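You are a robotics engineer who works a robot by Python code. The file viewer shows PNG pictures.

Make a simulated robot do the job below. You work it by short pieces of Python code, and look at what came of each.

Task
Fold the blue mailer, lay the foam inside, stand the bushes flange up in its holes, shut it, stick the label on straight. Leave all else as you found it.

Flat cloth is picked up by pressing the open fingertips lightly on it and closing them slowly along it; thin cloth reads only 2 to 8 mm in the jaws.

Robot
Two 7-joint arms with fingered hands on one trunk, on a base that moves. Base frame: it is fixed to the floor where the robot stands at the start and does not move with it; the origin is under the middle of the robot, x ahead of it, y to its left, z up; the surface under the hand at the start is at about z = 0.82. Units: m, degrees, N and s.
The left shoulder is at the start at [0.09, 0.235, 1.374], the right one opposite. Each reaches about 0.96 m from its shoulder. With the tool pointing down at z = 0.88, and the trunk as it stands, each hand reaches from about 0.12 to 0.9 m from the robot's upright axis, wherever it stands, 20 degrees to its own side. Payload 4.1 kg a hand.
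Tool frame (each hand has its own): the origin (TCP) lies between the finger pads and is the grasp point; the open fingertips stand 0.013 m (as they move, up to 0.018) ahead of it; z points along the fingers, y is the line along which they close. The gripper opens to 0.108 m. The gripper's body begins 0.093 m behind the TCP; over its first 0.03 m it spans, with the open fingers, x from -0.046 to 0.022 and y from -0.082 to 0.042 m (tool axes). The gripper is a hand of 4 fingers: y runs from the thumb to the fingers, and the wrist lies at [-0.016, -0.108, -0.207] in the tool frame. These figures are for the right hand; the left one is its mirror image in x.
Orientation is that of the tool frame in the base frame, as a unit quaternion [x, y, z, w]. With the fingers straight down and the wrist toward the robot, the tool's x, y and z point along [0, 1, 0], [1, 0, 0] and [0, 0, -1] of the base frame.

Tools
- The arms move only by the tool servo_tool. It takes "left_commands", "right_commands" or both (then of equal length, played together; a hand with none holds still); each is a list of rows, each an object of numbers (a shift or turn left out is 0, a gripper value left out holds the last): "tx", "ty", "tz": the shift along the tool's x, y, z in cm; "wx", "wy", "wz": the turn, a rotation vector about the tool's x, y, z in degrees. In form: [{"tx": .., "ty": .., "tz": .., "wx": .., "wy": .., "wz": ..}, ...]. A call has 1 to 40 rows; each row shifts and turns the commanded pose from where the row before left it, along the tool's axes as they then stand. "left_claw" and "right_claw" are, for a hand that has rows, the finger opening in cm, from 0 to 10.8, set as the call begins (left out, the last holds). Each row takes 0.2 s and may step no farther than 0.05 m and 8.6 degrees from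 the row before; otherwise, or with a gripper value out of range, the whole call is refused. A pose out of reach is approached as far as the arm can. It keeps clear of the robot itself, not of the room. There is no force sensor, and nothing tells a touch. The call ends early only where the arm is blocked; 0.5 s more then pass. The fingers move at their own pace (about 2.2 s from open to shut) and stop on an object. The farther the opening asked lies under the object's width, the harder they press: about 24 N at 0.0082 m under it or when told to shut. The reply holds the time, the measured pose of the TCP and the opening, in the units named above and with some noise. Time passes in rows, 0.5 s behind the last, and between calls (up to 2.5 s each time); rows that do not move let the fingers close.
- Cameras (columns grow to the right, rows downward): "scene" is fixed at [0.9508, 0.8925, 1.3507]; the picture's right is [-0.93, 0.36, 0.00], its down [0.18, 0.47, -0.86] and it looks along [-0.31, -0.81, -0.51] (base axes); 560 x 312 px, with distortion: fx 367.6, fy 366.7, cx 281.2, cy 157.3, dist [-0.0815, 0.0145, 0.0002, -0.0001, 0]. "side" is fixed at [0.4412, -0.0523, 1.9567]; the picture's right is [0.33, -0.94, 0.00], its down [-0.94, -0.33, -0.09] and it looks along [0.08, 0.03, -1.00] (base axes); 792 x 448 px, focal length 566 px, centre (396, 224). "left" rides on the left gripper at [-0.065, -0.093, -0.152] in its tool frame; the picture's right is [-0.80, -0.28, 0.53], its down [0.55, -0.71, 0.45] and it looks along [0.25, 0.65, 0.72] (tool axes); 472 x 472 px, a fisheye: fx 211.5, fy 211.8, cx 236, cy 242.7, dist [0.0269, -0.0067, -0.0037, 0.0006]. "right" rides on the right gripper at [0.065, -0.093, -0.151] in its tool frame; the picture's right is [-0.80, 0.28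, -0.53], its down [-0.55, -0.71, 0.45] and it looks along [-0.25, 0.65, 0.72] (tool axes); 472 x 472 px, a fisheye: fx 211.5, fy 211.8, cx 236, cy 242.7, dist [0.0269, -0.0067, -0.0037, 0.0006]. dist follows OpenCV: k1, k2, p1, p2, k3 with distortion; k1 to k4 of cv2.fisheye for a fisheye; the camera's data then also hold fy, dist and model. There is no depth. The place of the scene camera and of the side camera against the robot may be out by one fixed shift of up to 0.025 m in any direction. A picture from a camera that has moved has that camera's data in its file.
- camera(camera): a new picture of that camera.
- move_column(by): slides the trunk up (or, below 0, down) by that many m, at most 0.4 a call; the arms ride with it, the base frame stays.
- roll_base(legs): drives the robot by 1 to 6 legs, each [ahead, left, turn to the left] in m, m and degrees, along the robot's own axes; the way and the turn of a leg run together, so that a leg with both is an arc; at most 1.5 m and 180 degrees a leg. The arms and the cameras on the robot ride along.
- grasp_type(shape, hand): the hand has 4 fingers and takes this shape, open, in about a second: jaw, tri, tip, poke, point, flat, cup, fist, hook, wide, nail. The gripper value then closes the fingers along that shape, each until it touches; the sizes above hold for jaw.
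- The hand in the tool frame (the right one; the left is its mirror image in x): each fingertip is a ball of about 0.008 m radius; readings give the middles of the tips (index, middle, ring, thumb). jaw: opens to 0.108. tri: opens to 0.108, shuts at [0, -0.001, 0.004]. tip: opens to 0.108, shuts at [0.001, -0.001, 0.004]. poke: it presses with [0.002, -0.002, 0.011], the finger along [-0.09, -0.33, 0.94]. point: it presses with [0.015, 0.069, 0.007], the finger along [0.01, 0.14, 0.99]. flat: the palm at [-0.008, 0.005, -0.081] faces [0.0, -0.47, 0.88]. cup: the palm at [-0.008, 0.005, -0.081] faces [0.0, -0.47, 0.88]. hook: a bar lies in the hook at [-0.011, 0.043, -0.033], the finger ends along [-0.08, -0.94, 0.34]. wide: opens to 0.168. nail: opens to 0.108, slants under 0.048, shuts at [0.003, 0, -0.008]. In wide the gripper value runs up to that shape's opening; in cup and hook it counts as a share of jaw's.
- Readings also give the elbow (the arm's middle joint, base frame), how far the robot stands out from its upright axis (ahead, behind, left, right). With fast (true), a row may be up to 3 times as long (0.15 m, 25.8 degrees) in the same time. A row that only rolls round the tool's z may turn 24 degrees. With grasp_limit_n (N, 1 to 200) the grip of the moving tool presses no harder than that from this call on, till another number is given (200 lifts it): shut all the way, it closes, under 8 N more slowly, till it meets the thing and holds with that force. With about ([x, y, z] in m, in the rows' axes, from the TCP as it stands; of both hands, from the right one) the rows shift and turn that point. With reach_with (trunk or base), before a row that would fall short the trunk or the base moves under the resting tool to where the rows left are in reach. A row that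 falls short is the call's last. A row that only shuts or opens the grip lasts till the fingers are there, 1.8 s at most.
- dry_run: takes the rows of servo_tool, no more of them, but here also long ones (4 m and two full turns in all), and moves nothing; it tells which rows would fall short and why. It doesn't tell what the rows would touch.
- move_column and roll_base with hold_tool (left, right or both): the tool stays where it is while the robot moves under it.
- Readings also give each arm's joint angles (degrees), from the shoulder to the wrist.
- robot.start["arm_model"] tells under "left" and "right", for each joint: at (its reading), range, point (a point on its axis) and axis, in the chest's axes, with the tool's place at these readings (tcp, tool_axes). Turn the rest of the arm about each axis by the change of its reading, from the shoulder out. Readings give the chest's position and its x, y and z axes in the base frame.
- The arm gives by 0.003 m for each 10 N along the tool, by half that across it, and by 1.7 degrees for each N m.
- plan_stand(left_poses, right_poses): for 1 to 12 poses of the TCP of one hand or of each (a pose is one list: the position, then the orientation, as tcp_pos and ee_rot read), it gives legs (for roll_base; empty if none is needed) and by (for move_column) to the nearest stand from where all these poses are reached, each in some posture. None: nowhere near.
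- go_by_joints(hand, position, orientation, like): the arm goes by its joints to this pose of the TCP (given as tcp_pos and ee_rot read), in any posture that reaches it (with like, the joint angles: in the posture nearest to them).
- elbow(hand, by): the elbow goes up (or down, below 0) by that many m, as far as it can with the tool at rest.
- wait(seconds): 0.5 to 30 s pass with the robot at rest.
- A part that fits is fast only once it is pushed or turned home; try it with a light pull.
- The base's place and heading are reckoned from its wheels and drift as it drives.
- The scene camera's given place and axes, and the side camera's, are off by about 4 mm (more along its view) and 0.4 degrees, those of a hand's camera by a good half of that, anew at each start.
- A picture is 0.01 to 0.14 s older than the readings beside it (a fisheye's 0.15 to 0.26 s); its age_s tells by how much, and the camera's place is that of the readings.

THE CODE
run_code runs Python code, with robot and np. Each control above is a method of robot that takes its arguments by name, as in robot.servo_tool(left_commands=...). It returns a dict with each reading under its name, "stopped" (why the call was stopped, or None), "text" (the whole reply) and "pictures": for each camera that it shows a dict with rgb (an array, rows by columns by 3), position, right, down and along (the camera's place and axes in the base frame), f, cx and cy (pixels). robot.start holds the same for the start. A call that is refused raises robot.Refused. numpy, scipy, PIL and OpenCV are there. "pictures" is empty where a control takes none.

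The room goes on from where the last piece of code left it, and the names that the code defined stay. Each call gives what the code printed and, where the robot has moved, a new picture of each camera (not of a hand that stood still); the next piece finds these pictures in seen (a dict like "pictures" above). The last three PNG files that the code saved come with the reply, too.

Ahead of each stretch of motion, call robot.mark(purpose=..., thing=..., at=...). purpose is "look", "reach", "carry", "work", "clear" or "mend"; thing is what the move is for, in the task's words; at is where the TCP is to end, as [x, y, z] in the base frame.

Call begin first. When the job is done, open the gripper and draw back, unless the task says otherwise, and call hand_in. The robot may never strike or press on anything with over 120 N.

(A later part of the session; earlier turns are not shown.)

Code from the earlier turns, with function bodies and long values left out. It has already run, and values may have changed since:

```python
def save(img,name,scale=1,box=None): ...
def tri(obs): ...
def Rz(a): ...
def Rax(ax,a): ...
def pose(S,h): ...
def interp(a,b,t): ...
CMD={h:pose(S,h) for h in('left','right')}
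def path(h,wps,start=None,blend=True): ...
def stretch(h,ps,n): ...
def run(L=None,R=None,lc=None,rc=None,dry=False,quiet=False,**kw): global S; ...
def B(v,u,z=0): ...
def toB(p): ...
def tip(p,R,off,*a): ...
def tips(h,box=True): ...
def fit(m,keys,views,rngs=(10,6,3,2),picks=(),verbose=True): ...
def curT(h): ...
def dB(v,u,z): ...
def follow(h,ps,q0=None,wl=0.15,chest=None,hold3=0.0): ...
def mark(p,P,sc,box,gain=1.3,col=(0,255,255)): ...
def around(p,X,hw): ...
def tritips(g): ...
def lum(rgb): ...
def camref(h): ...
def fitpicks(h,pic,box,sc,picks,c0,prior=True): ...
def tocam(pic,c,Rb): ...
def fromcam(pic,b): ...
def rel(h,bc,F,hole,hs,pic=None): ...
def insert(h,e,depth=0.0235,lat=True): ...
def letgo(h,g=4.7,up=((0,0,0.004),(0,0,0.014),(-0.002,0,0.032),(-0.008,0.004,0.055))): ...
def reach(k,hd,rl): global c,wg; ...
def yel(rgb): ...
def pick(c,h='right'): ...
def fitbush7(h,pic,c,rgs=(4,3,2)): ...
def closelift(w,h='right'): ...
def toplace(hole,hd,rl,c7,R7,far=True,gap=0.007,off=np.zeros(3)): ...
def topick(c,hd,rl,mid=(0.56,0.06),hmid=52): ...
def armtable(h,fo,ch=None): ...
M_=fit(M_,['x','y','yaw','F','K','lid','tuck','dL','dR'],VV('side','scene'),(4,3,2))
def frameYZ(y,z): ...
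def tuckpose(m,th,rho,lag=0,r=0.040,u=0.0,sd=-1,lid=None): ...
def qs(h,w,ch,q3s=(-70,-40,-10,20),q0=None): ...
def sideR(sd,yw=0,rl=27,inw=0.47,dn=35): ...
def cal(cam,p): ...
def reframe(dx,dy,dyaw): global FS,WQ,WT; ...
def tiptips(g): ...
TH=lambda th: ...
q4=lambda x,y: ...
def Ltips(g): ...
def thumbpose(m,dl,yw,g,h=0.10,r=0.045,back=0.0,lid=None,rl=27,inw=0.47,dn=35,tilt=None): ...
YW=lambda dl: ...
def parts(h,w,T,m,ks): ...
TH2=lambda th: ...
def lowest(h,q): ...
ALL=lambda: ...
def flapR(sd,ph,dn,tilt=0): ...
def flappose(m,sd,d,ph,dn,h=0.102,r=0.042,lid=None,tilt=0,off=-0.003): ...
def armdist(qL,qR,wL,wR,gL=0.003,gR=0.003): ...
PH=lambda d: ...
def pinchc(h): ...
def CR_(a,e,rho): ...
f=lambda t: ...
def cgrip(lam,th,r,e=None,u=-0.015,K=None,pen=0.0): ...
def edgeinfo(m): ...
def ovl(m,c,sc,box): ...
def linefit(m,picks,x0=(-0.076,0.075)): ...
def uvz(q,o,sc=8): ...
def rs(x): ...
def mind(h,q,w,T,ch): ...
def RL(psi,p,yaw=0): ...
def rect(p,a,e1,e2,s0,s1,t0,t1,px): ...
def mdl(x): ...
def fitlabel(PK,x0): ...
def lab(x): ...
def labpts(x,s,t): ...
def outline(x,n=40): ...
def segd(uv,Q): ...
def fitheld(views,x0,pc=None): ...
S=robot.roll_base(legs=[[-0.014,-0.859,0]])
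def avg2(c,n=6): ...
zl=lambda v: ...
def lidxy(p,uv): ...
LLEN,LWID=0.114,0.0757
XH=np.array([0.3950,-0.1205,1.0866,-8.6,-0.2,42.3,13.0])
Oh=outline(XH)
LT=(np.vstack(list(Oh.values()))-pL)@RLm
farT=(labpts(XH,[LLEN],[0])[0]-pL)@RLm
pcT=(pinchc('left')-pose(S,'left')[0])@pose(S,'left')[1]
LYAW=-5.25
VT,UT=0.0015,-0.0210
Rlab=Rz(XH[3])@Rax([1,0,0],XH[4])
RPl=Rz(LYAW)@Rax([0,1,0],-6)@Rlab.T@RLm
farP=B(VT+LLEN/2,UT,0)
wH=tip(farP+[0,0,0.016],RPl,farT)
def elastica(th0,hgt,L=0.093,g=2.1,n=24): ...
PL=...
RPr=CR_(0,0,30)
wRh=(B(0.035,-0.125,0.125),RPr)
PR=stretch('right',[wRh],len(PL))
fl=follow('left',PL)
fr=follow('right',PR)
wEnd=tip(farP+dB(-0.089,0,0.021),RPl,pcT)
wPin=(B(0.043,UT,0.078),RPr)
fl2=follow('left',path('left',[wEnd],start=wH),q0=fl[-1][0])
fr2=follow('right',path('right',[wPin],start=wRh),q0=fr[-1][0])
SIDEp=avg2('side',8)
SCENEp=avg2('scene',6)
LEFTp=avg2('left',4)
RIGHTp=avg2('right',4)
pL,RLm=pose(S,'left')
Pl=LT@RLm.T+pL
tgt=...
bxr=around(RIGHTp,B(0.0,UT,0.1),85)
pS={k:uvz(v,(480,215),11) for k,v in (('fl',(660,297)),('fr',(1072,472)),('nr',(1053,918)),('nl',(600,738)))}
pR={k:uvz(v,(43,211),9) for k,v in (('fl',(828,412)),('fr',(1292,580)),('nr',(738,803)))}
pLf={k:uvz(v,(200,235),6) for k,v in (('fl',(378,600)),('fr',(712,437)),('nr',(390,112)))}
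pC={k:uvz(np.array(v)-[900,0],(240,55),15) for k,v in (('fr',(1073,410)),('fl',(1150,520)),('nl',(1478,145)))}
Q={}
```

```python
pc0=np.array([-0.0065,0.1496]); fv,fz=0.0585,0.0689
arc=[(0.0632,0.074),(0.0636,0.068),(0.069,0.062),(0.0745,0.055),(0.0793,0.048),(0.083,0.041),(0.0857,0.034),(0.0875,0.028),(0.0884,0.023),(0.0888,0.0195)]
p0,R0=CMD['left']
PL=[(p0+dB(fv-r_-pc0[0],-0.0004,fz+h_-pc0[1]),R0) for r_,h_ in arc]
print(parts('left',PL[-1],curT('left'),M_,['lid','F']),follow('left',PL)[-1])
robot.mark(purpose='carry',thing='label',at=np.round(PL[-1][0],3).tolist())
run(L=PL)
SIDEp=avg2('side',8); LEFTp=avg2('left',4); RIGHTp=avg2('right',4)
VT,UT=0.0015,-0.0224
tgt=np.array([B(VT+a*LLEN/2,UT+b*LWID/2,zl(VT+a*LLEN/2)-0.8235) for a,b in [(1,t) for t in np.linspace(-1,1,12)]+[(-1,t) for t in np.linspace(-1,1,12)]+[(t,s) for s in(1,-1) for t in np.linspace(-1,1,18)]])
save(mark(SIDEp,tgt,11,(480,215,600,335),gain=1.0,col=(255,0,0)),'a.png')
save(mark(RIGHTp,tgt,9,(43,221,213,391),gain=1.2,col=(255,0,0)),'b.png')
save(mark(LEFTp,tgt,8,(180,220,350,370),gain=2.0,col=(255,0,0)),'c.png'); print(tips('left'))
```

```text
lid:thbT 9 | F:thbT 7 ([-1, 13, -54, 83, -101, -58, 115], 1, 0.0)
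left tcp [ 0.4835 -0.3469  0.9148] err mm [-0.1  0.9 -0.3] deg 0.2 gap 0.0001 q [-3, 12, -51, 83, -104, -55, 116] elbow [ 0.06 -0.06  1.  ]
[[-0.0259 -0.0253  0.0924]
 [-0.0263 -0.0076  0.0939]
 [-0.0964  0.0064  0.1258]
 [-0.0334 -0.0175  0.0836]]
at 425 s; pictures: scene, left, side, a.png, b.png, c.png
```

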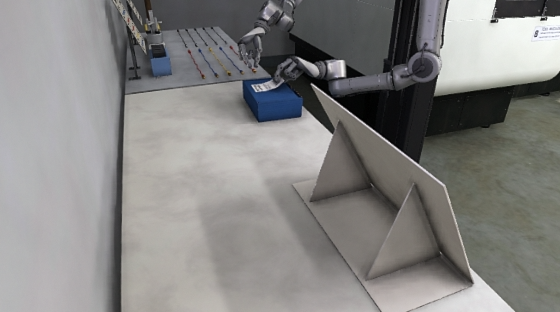

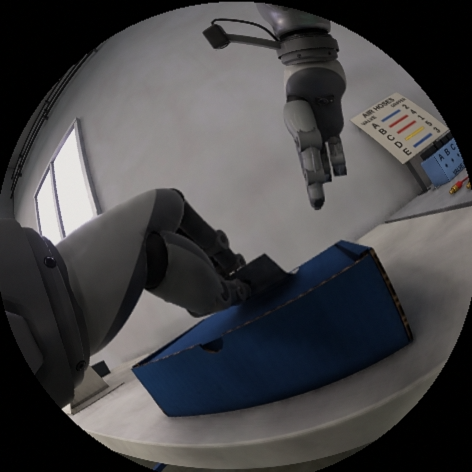

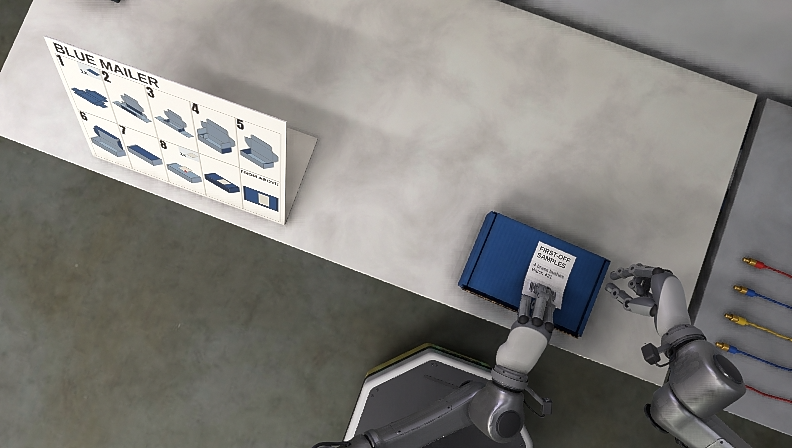

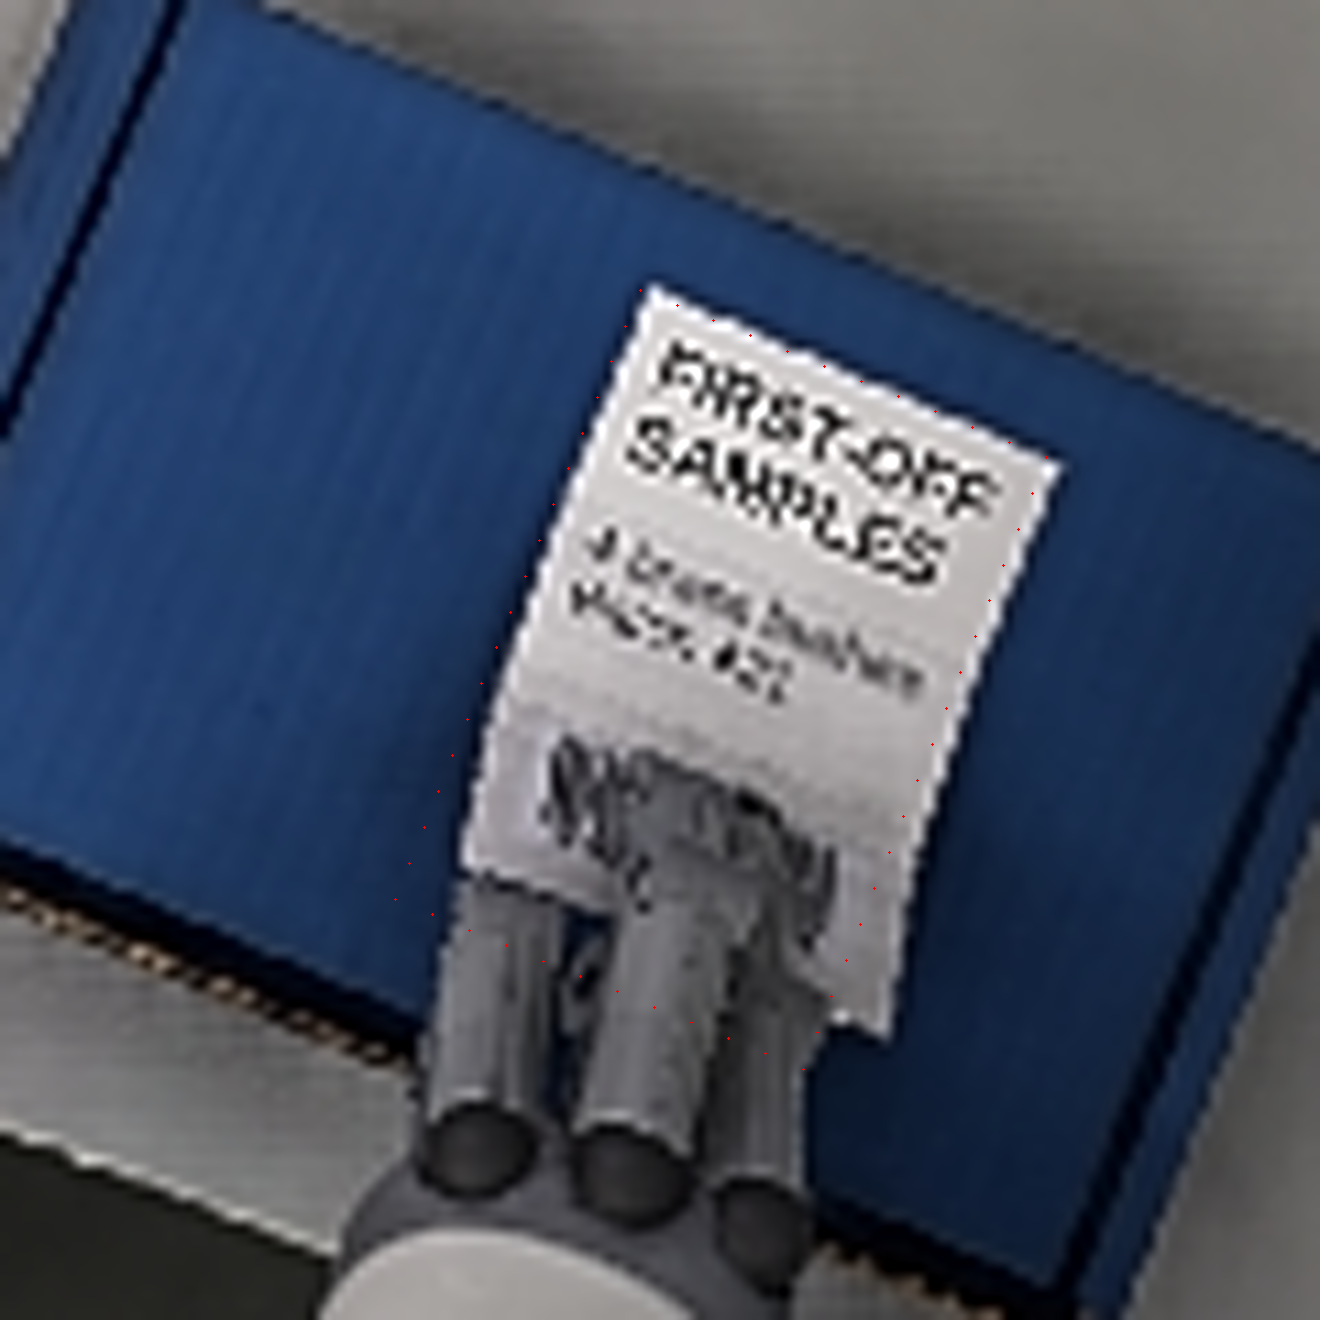

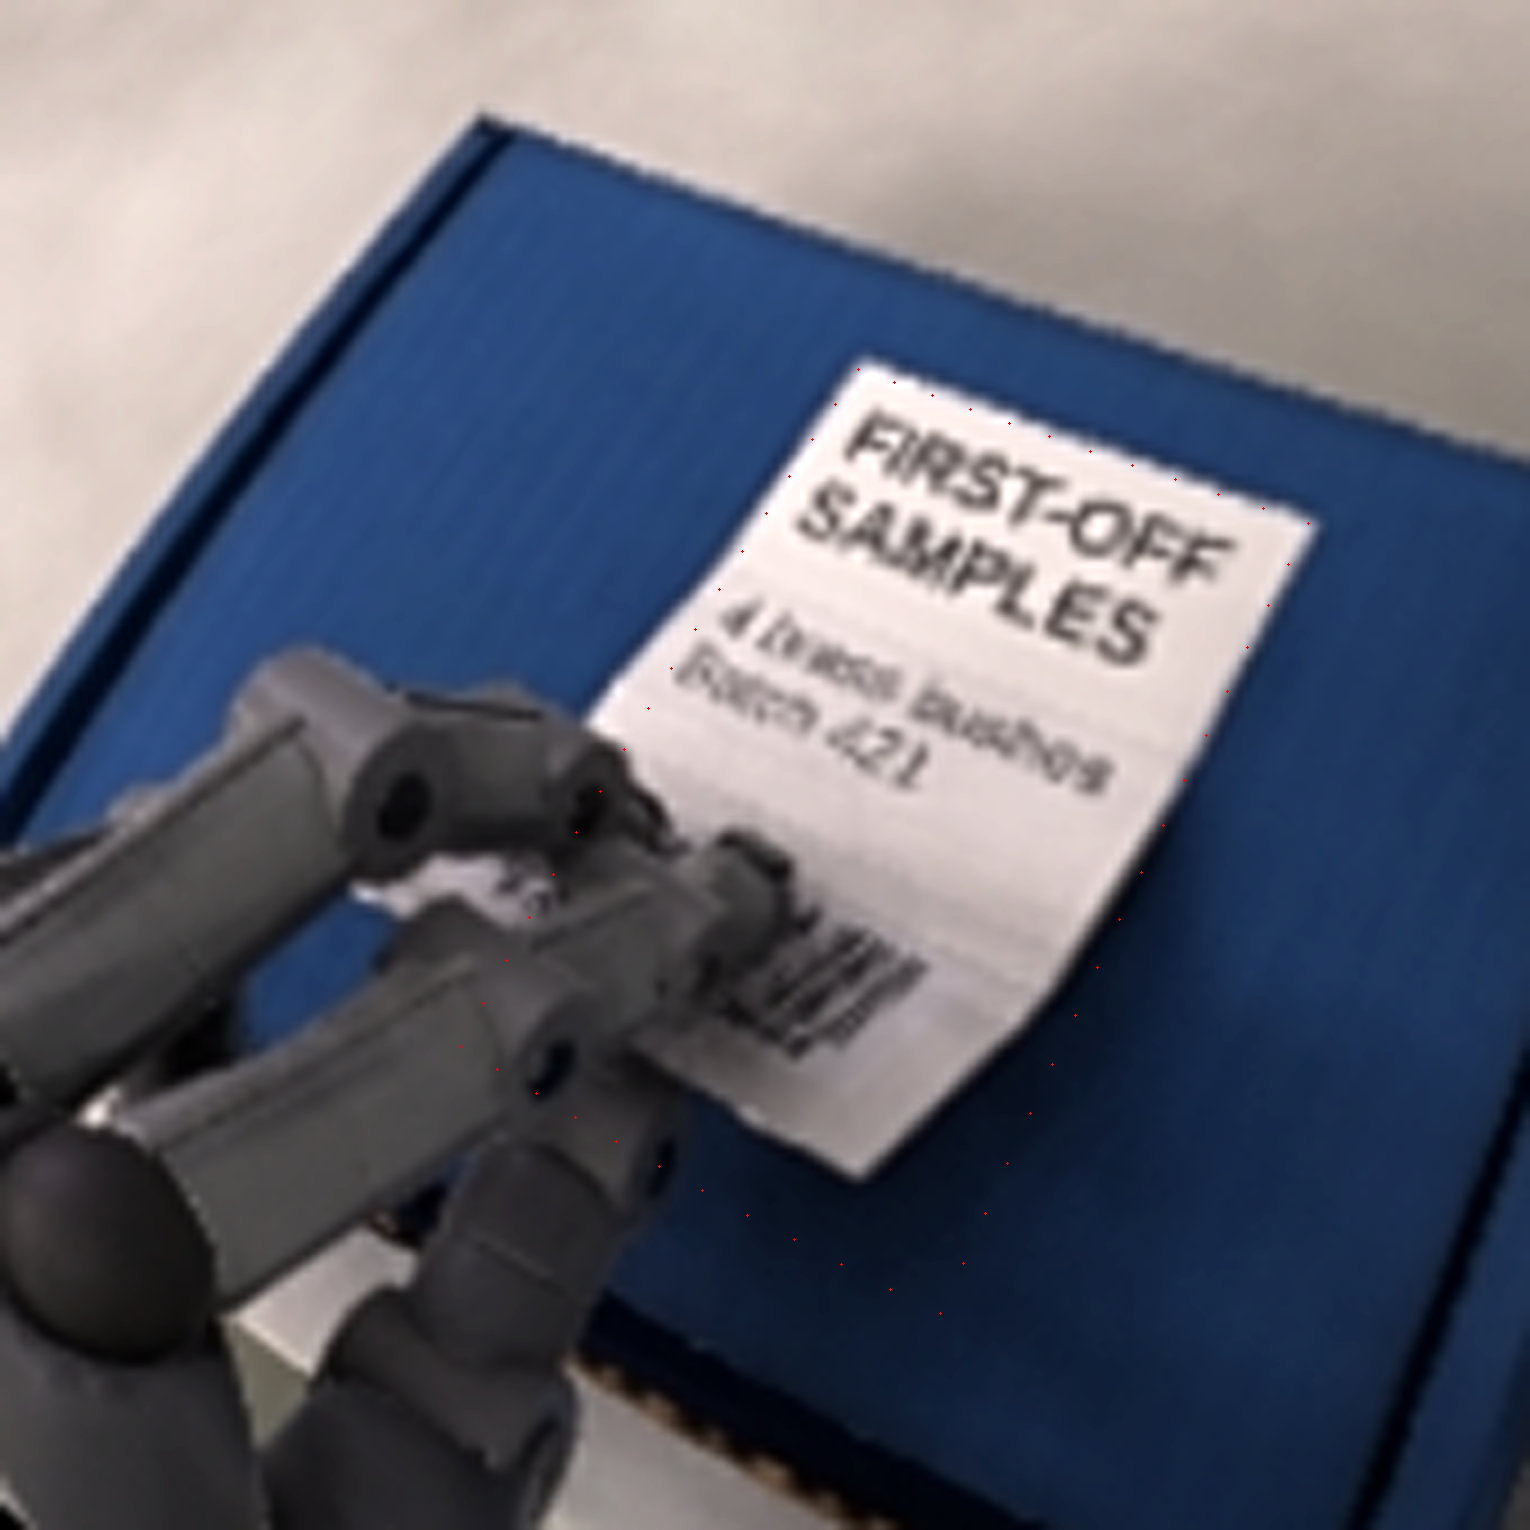

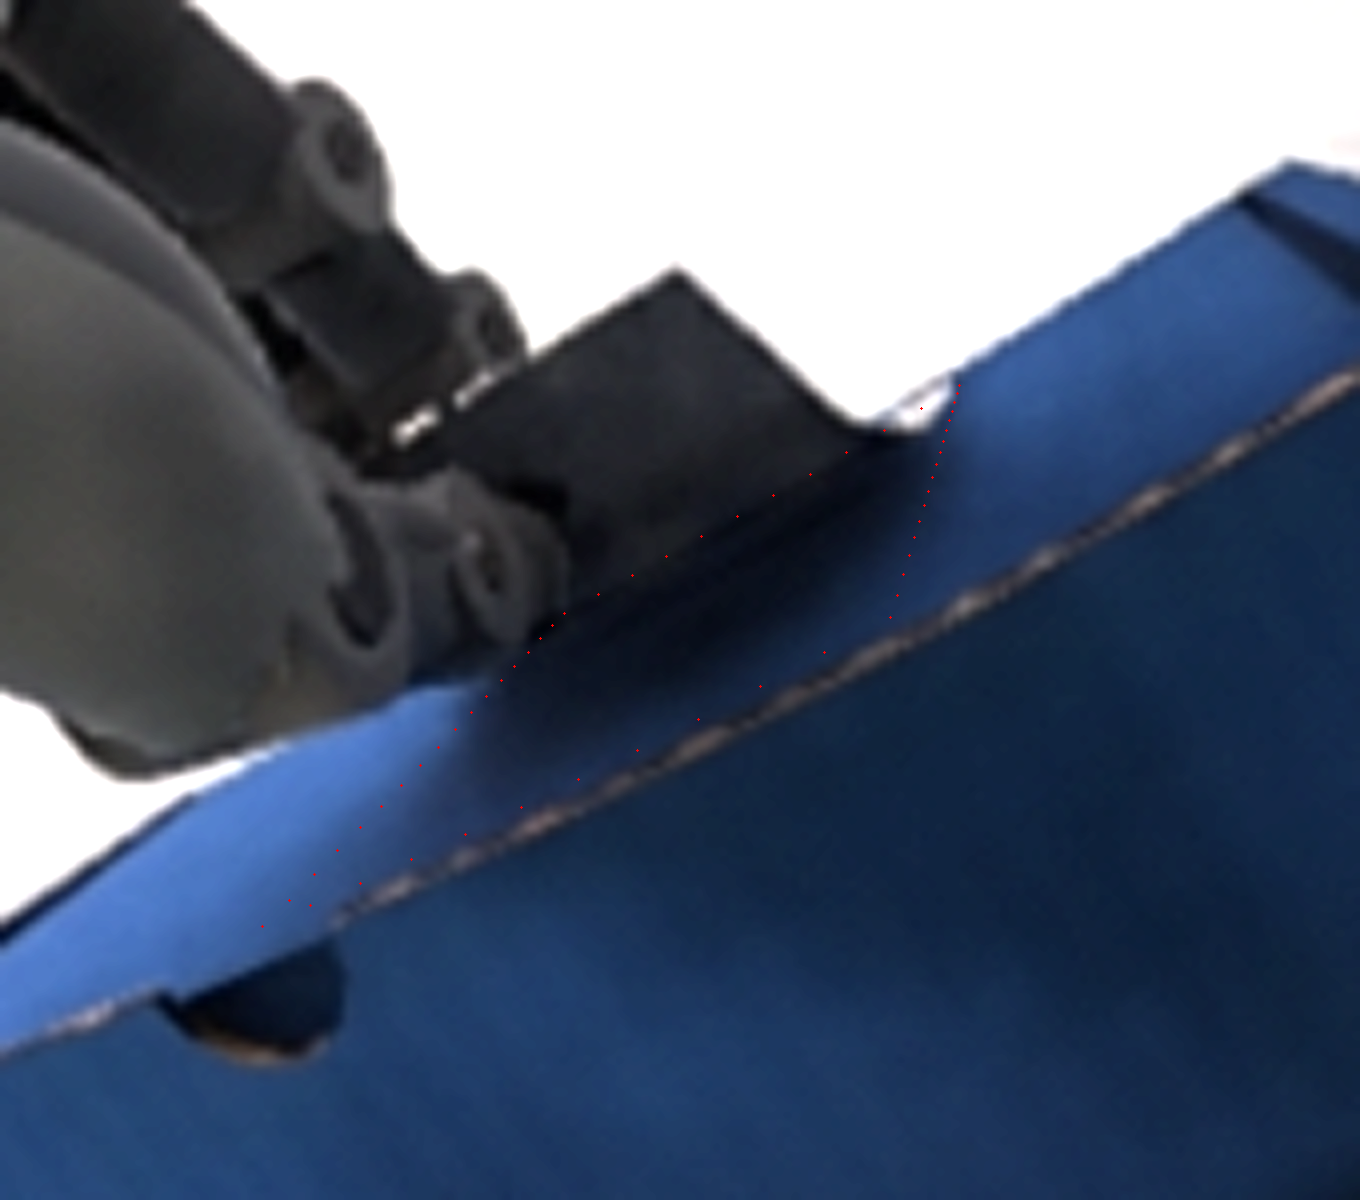

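```python
TR=curT('right'); tc=(TR[0]+TR[3])/2; RPr=CR_(0,2,30)
tp=lambda v,u,z,*a: tip(B(v,u,z),RPr,tc,*a)
zc=lambda v: zl(v)-0.8235+0.007
PR=path('right',[tp(0.04,-0.045,0.102,0.03),tp(0.04,-0.023,0.086,0.015),tp(0.04,-0.023,zc(0.04)+0.001,0.006),tp(0.04,-0.023,zc(0.04)-0.007,0.004)])
fr=follow('right',PR); print(len(PR),fr[-1],min((armdist(S['left_joint angles'],o[0],CMD['left'],w,0,0.004) for o,w in zip(fr,PR)),key=lambda t:t[2]))
robot.mark(purpose='work',thing='label',at=np.round(PR[-1][0],3).tolist())
run(R=PR)
print(tips('right'),S['right_fingertips'])
SIDEp=avg2('side',4); LEFTp=avg2('left',3); RIGHTp=avg2('right',3)
save(mark(SIDEp,tgt,10,(480,215,600,335),gain=1.0,col=(255,0,0)),'a.png')
save(mark(RIGHTp,tgt,7,(110,210,310,410),gain=1.2,col=(255,0,0)),'b.png')
save(mark(LEFTp,tgt,8,(180,220,350,370),gain=2.0,col=(255,0,0)),'c.png')
```

```text
9 ([27, 28, -65, 99, -1, -50, 96], 1, 0.0) ('idxT', 'thb', 17)
right tcp [ 0.5554 -0.3601  0.9037] err mm [-0.6  1.9  9.1] deg 0.6 gap 0.0051 q [27, 28, -65, 100, -1, -50, 96] elbow [ 0.23 -0.74  1.08]
[[ 0.0498 -0.0205  0.0778]
 [ 0.0351 -0.0575  0.1193]
 [ 0.0319 -0.0775  0.1168]
 [ 0.0296 -0.022   0.0778]] [[0.0015, 0.0093, 0.004], [-0.009, -0.0041, -0.0509], [-0.0274, -0.0073, -0.059], [0.0006, -0.0109, 0.0027]]
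at 427 s; pictures: scene, right, side, a.png, b.png, c.png
```

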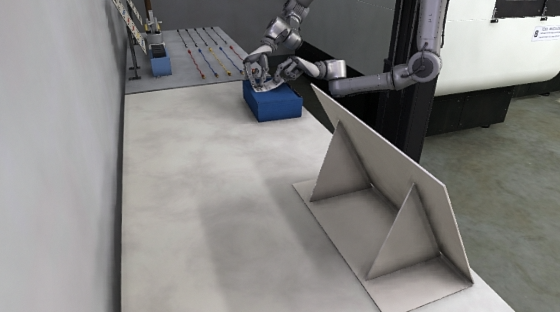

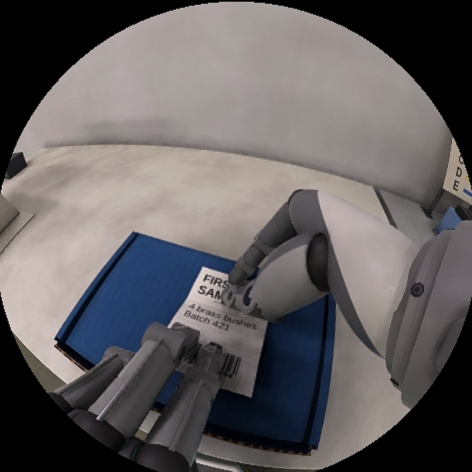

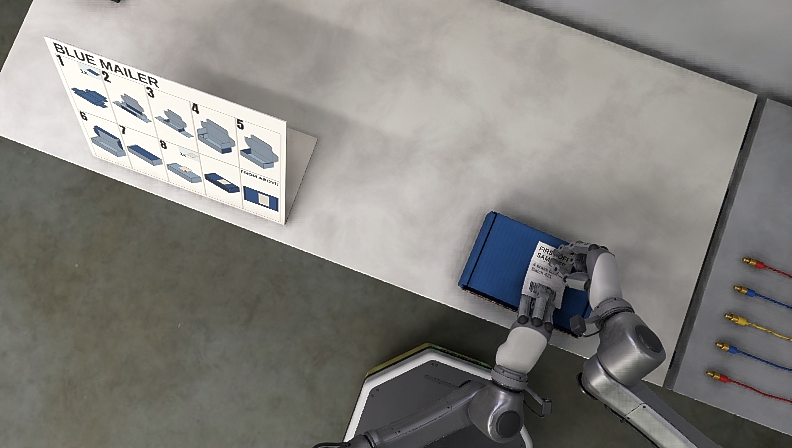

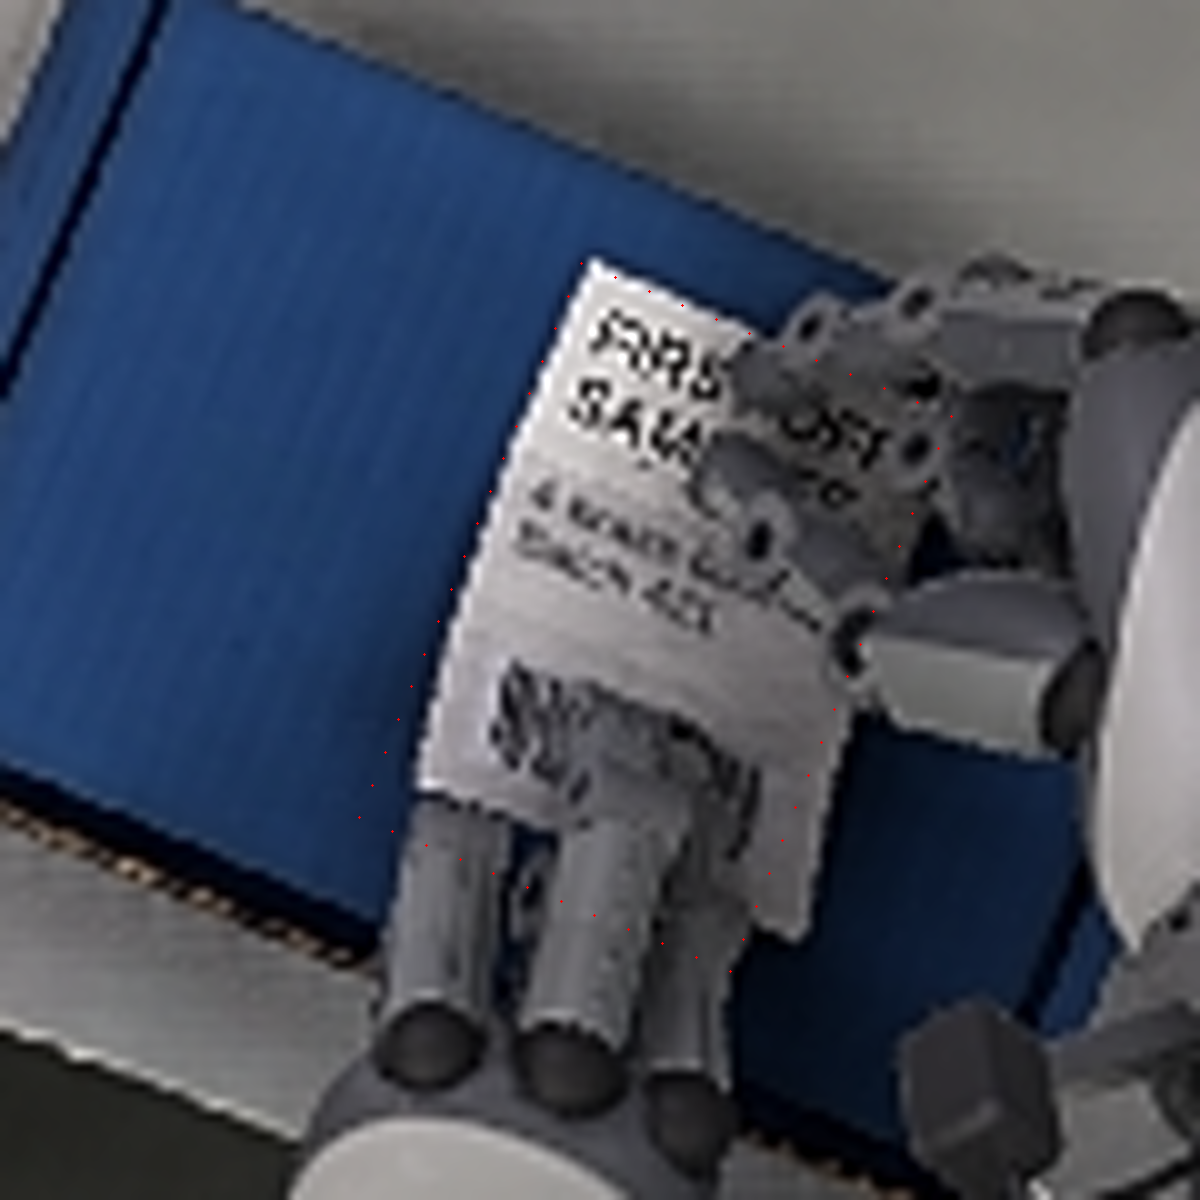

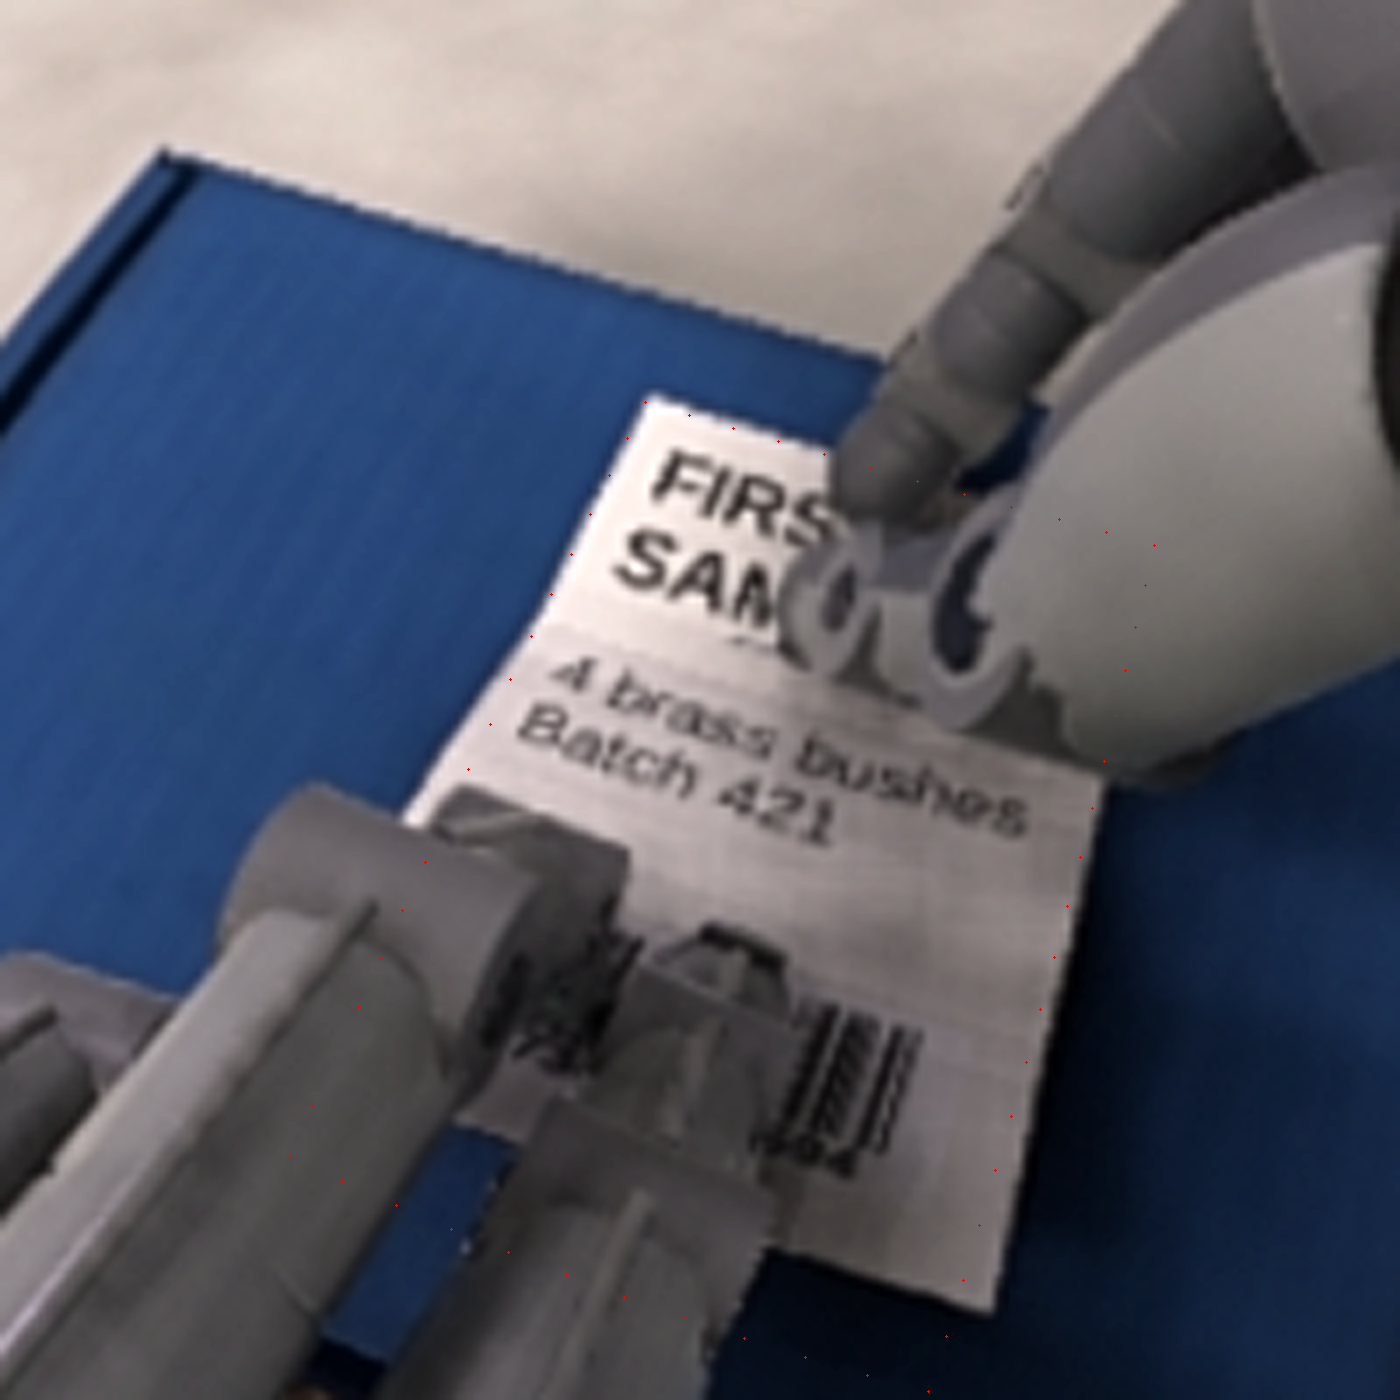

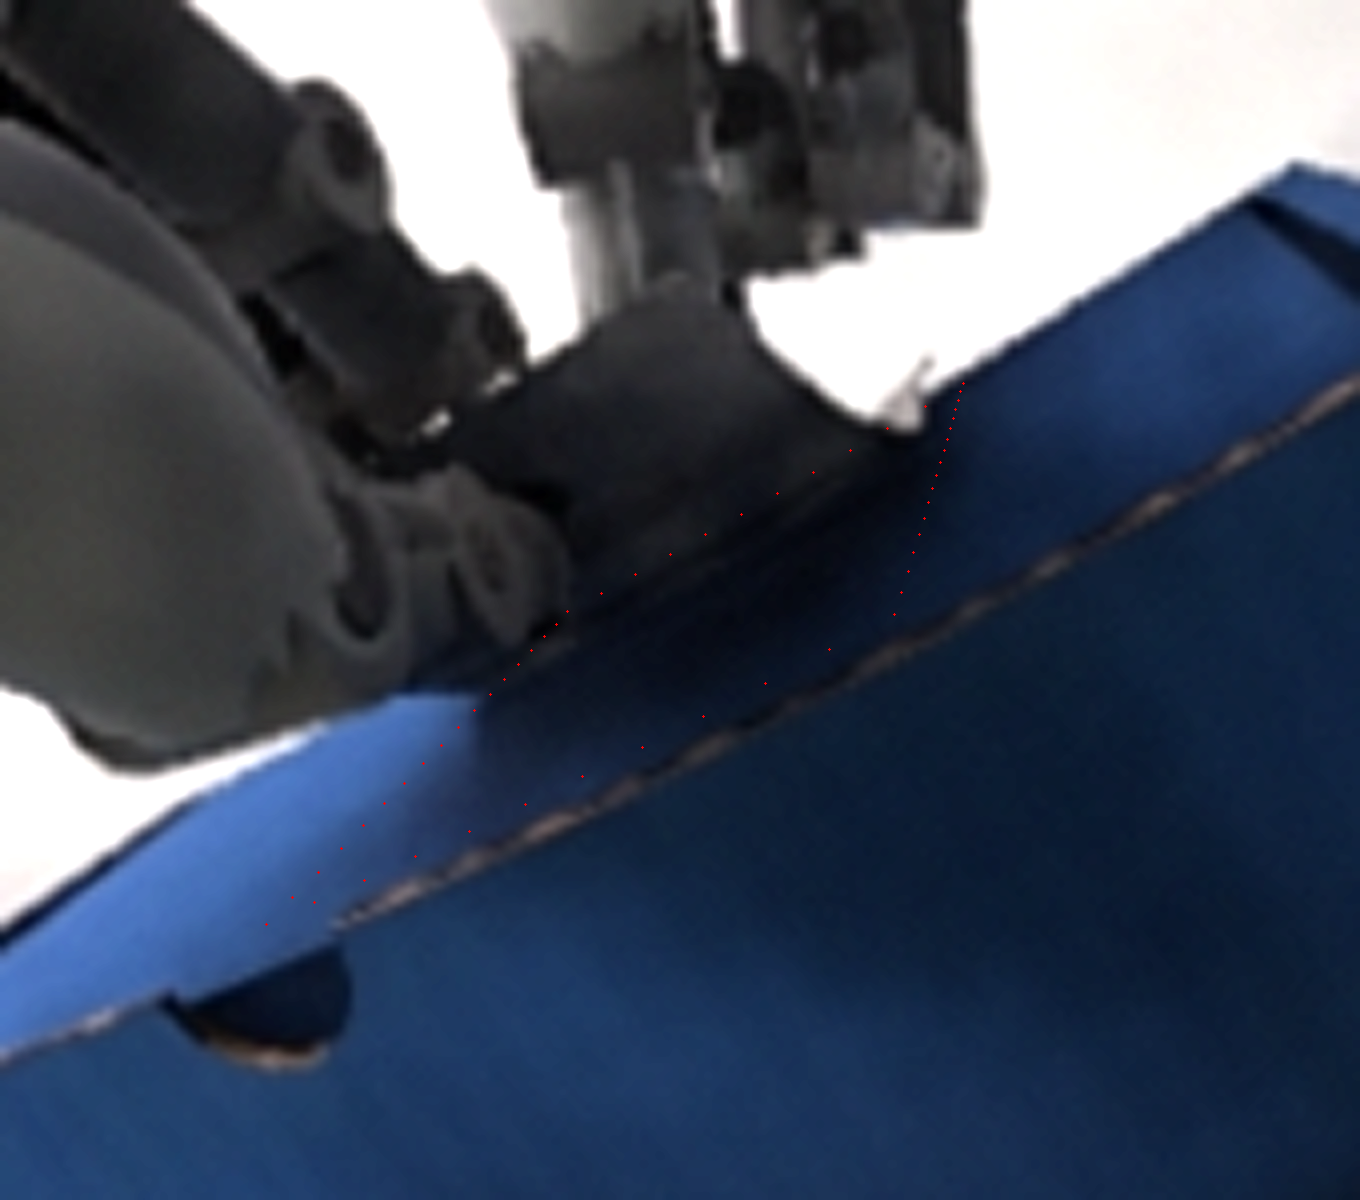

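```python
p0,R0=CMD['left']
PL=[(p0+[0,0,0.001],R0),(p0+[0,0,0.002],R0),(p0+[0,0,0.003],R0)]
PL+=path('left',[(p0+dB(-0.012,0,0.004),R0,0.006),(p0+dB(-0.04,0,0.005),R0,0.012),(p0+dB(-0.075,0.035,0.025),R0,0.025),(p0+dB(-0.085,0.15,0.07),R0,0.035)],start=PL[-1])
fl=follow('left',PL); print(len(PL),fl[-1],max(o[1] for o in fl))
print([parts('left',w,tritips(0.013),M_,['lid','F']).split()[-1] for w in PL],min((armdist(o[0],S['right_joint angles'],w,CMD['right'],0.013,0.004) for o,w in zip(fl,PL)),key=lambda t:t[2]))
robot.mark(purpose='clear',thing='label',at=np.round(PL[-1][0],3).tolist())
run(L=PL,lc=1.3)
SIDEp=avg2('side',4); LEFTp=avg2('left',3); RIGHTp=avg2('right',3)
save(mark(SIDEp,tgt,10,(480,215,600,335),gain=1.0,col=(255,0,0)),'a.png')
save(mark(RIGHTp,tgt,7,(110,210,310,410),gain=1.2,col=(255,0,0)),'b.png')
bxl=around(LEFTp,B(0,UT,0.07),60); print(bxl); save(mark(LEFTp,tgt,11,bxl,gain=1.6,col=(255,0,0)),'c.png')
```

```text
14 ([-13, 37, -52, 110, -95, -58, 115], 4, 0.0) 4
['2', '3', '4', '4', '5', '5', '5', '8', '20', '36', '47', '58', '69', '82'] ('idxT', 'thb', 14)
left tcp [ 0.4127 -0.1906  0.9843] err mm [ 0.7  0.4 -0.8] deg 0.2 gap 0.0144 q [-16, 35, -47, 110, -98, -53, 116] elbow [-0.02  0.09  1.07]
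(335, 204, 455, 324)
at 433 s; pictures: scene, right, left, side, a.png, b.png, c.png
```

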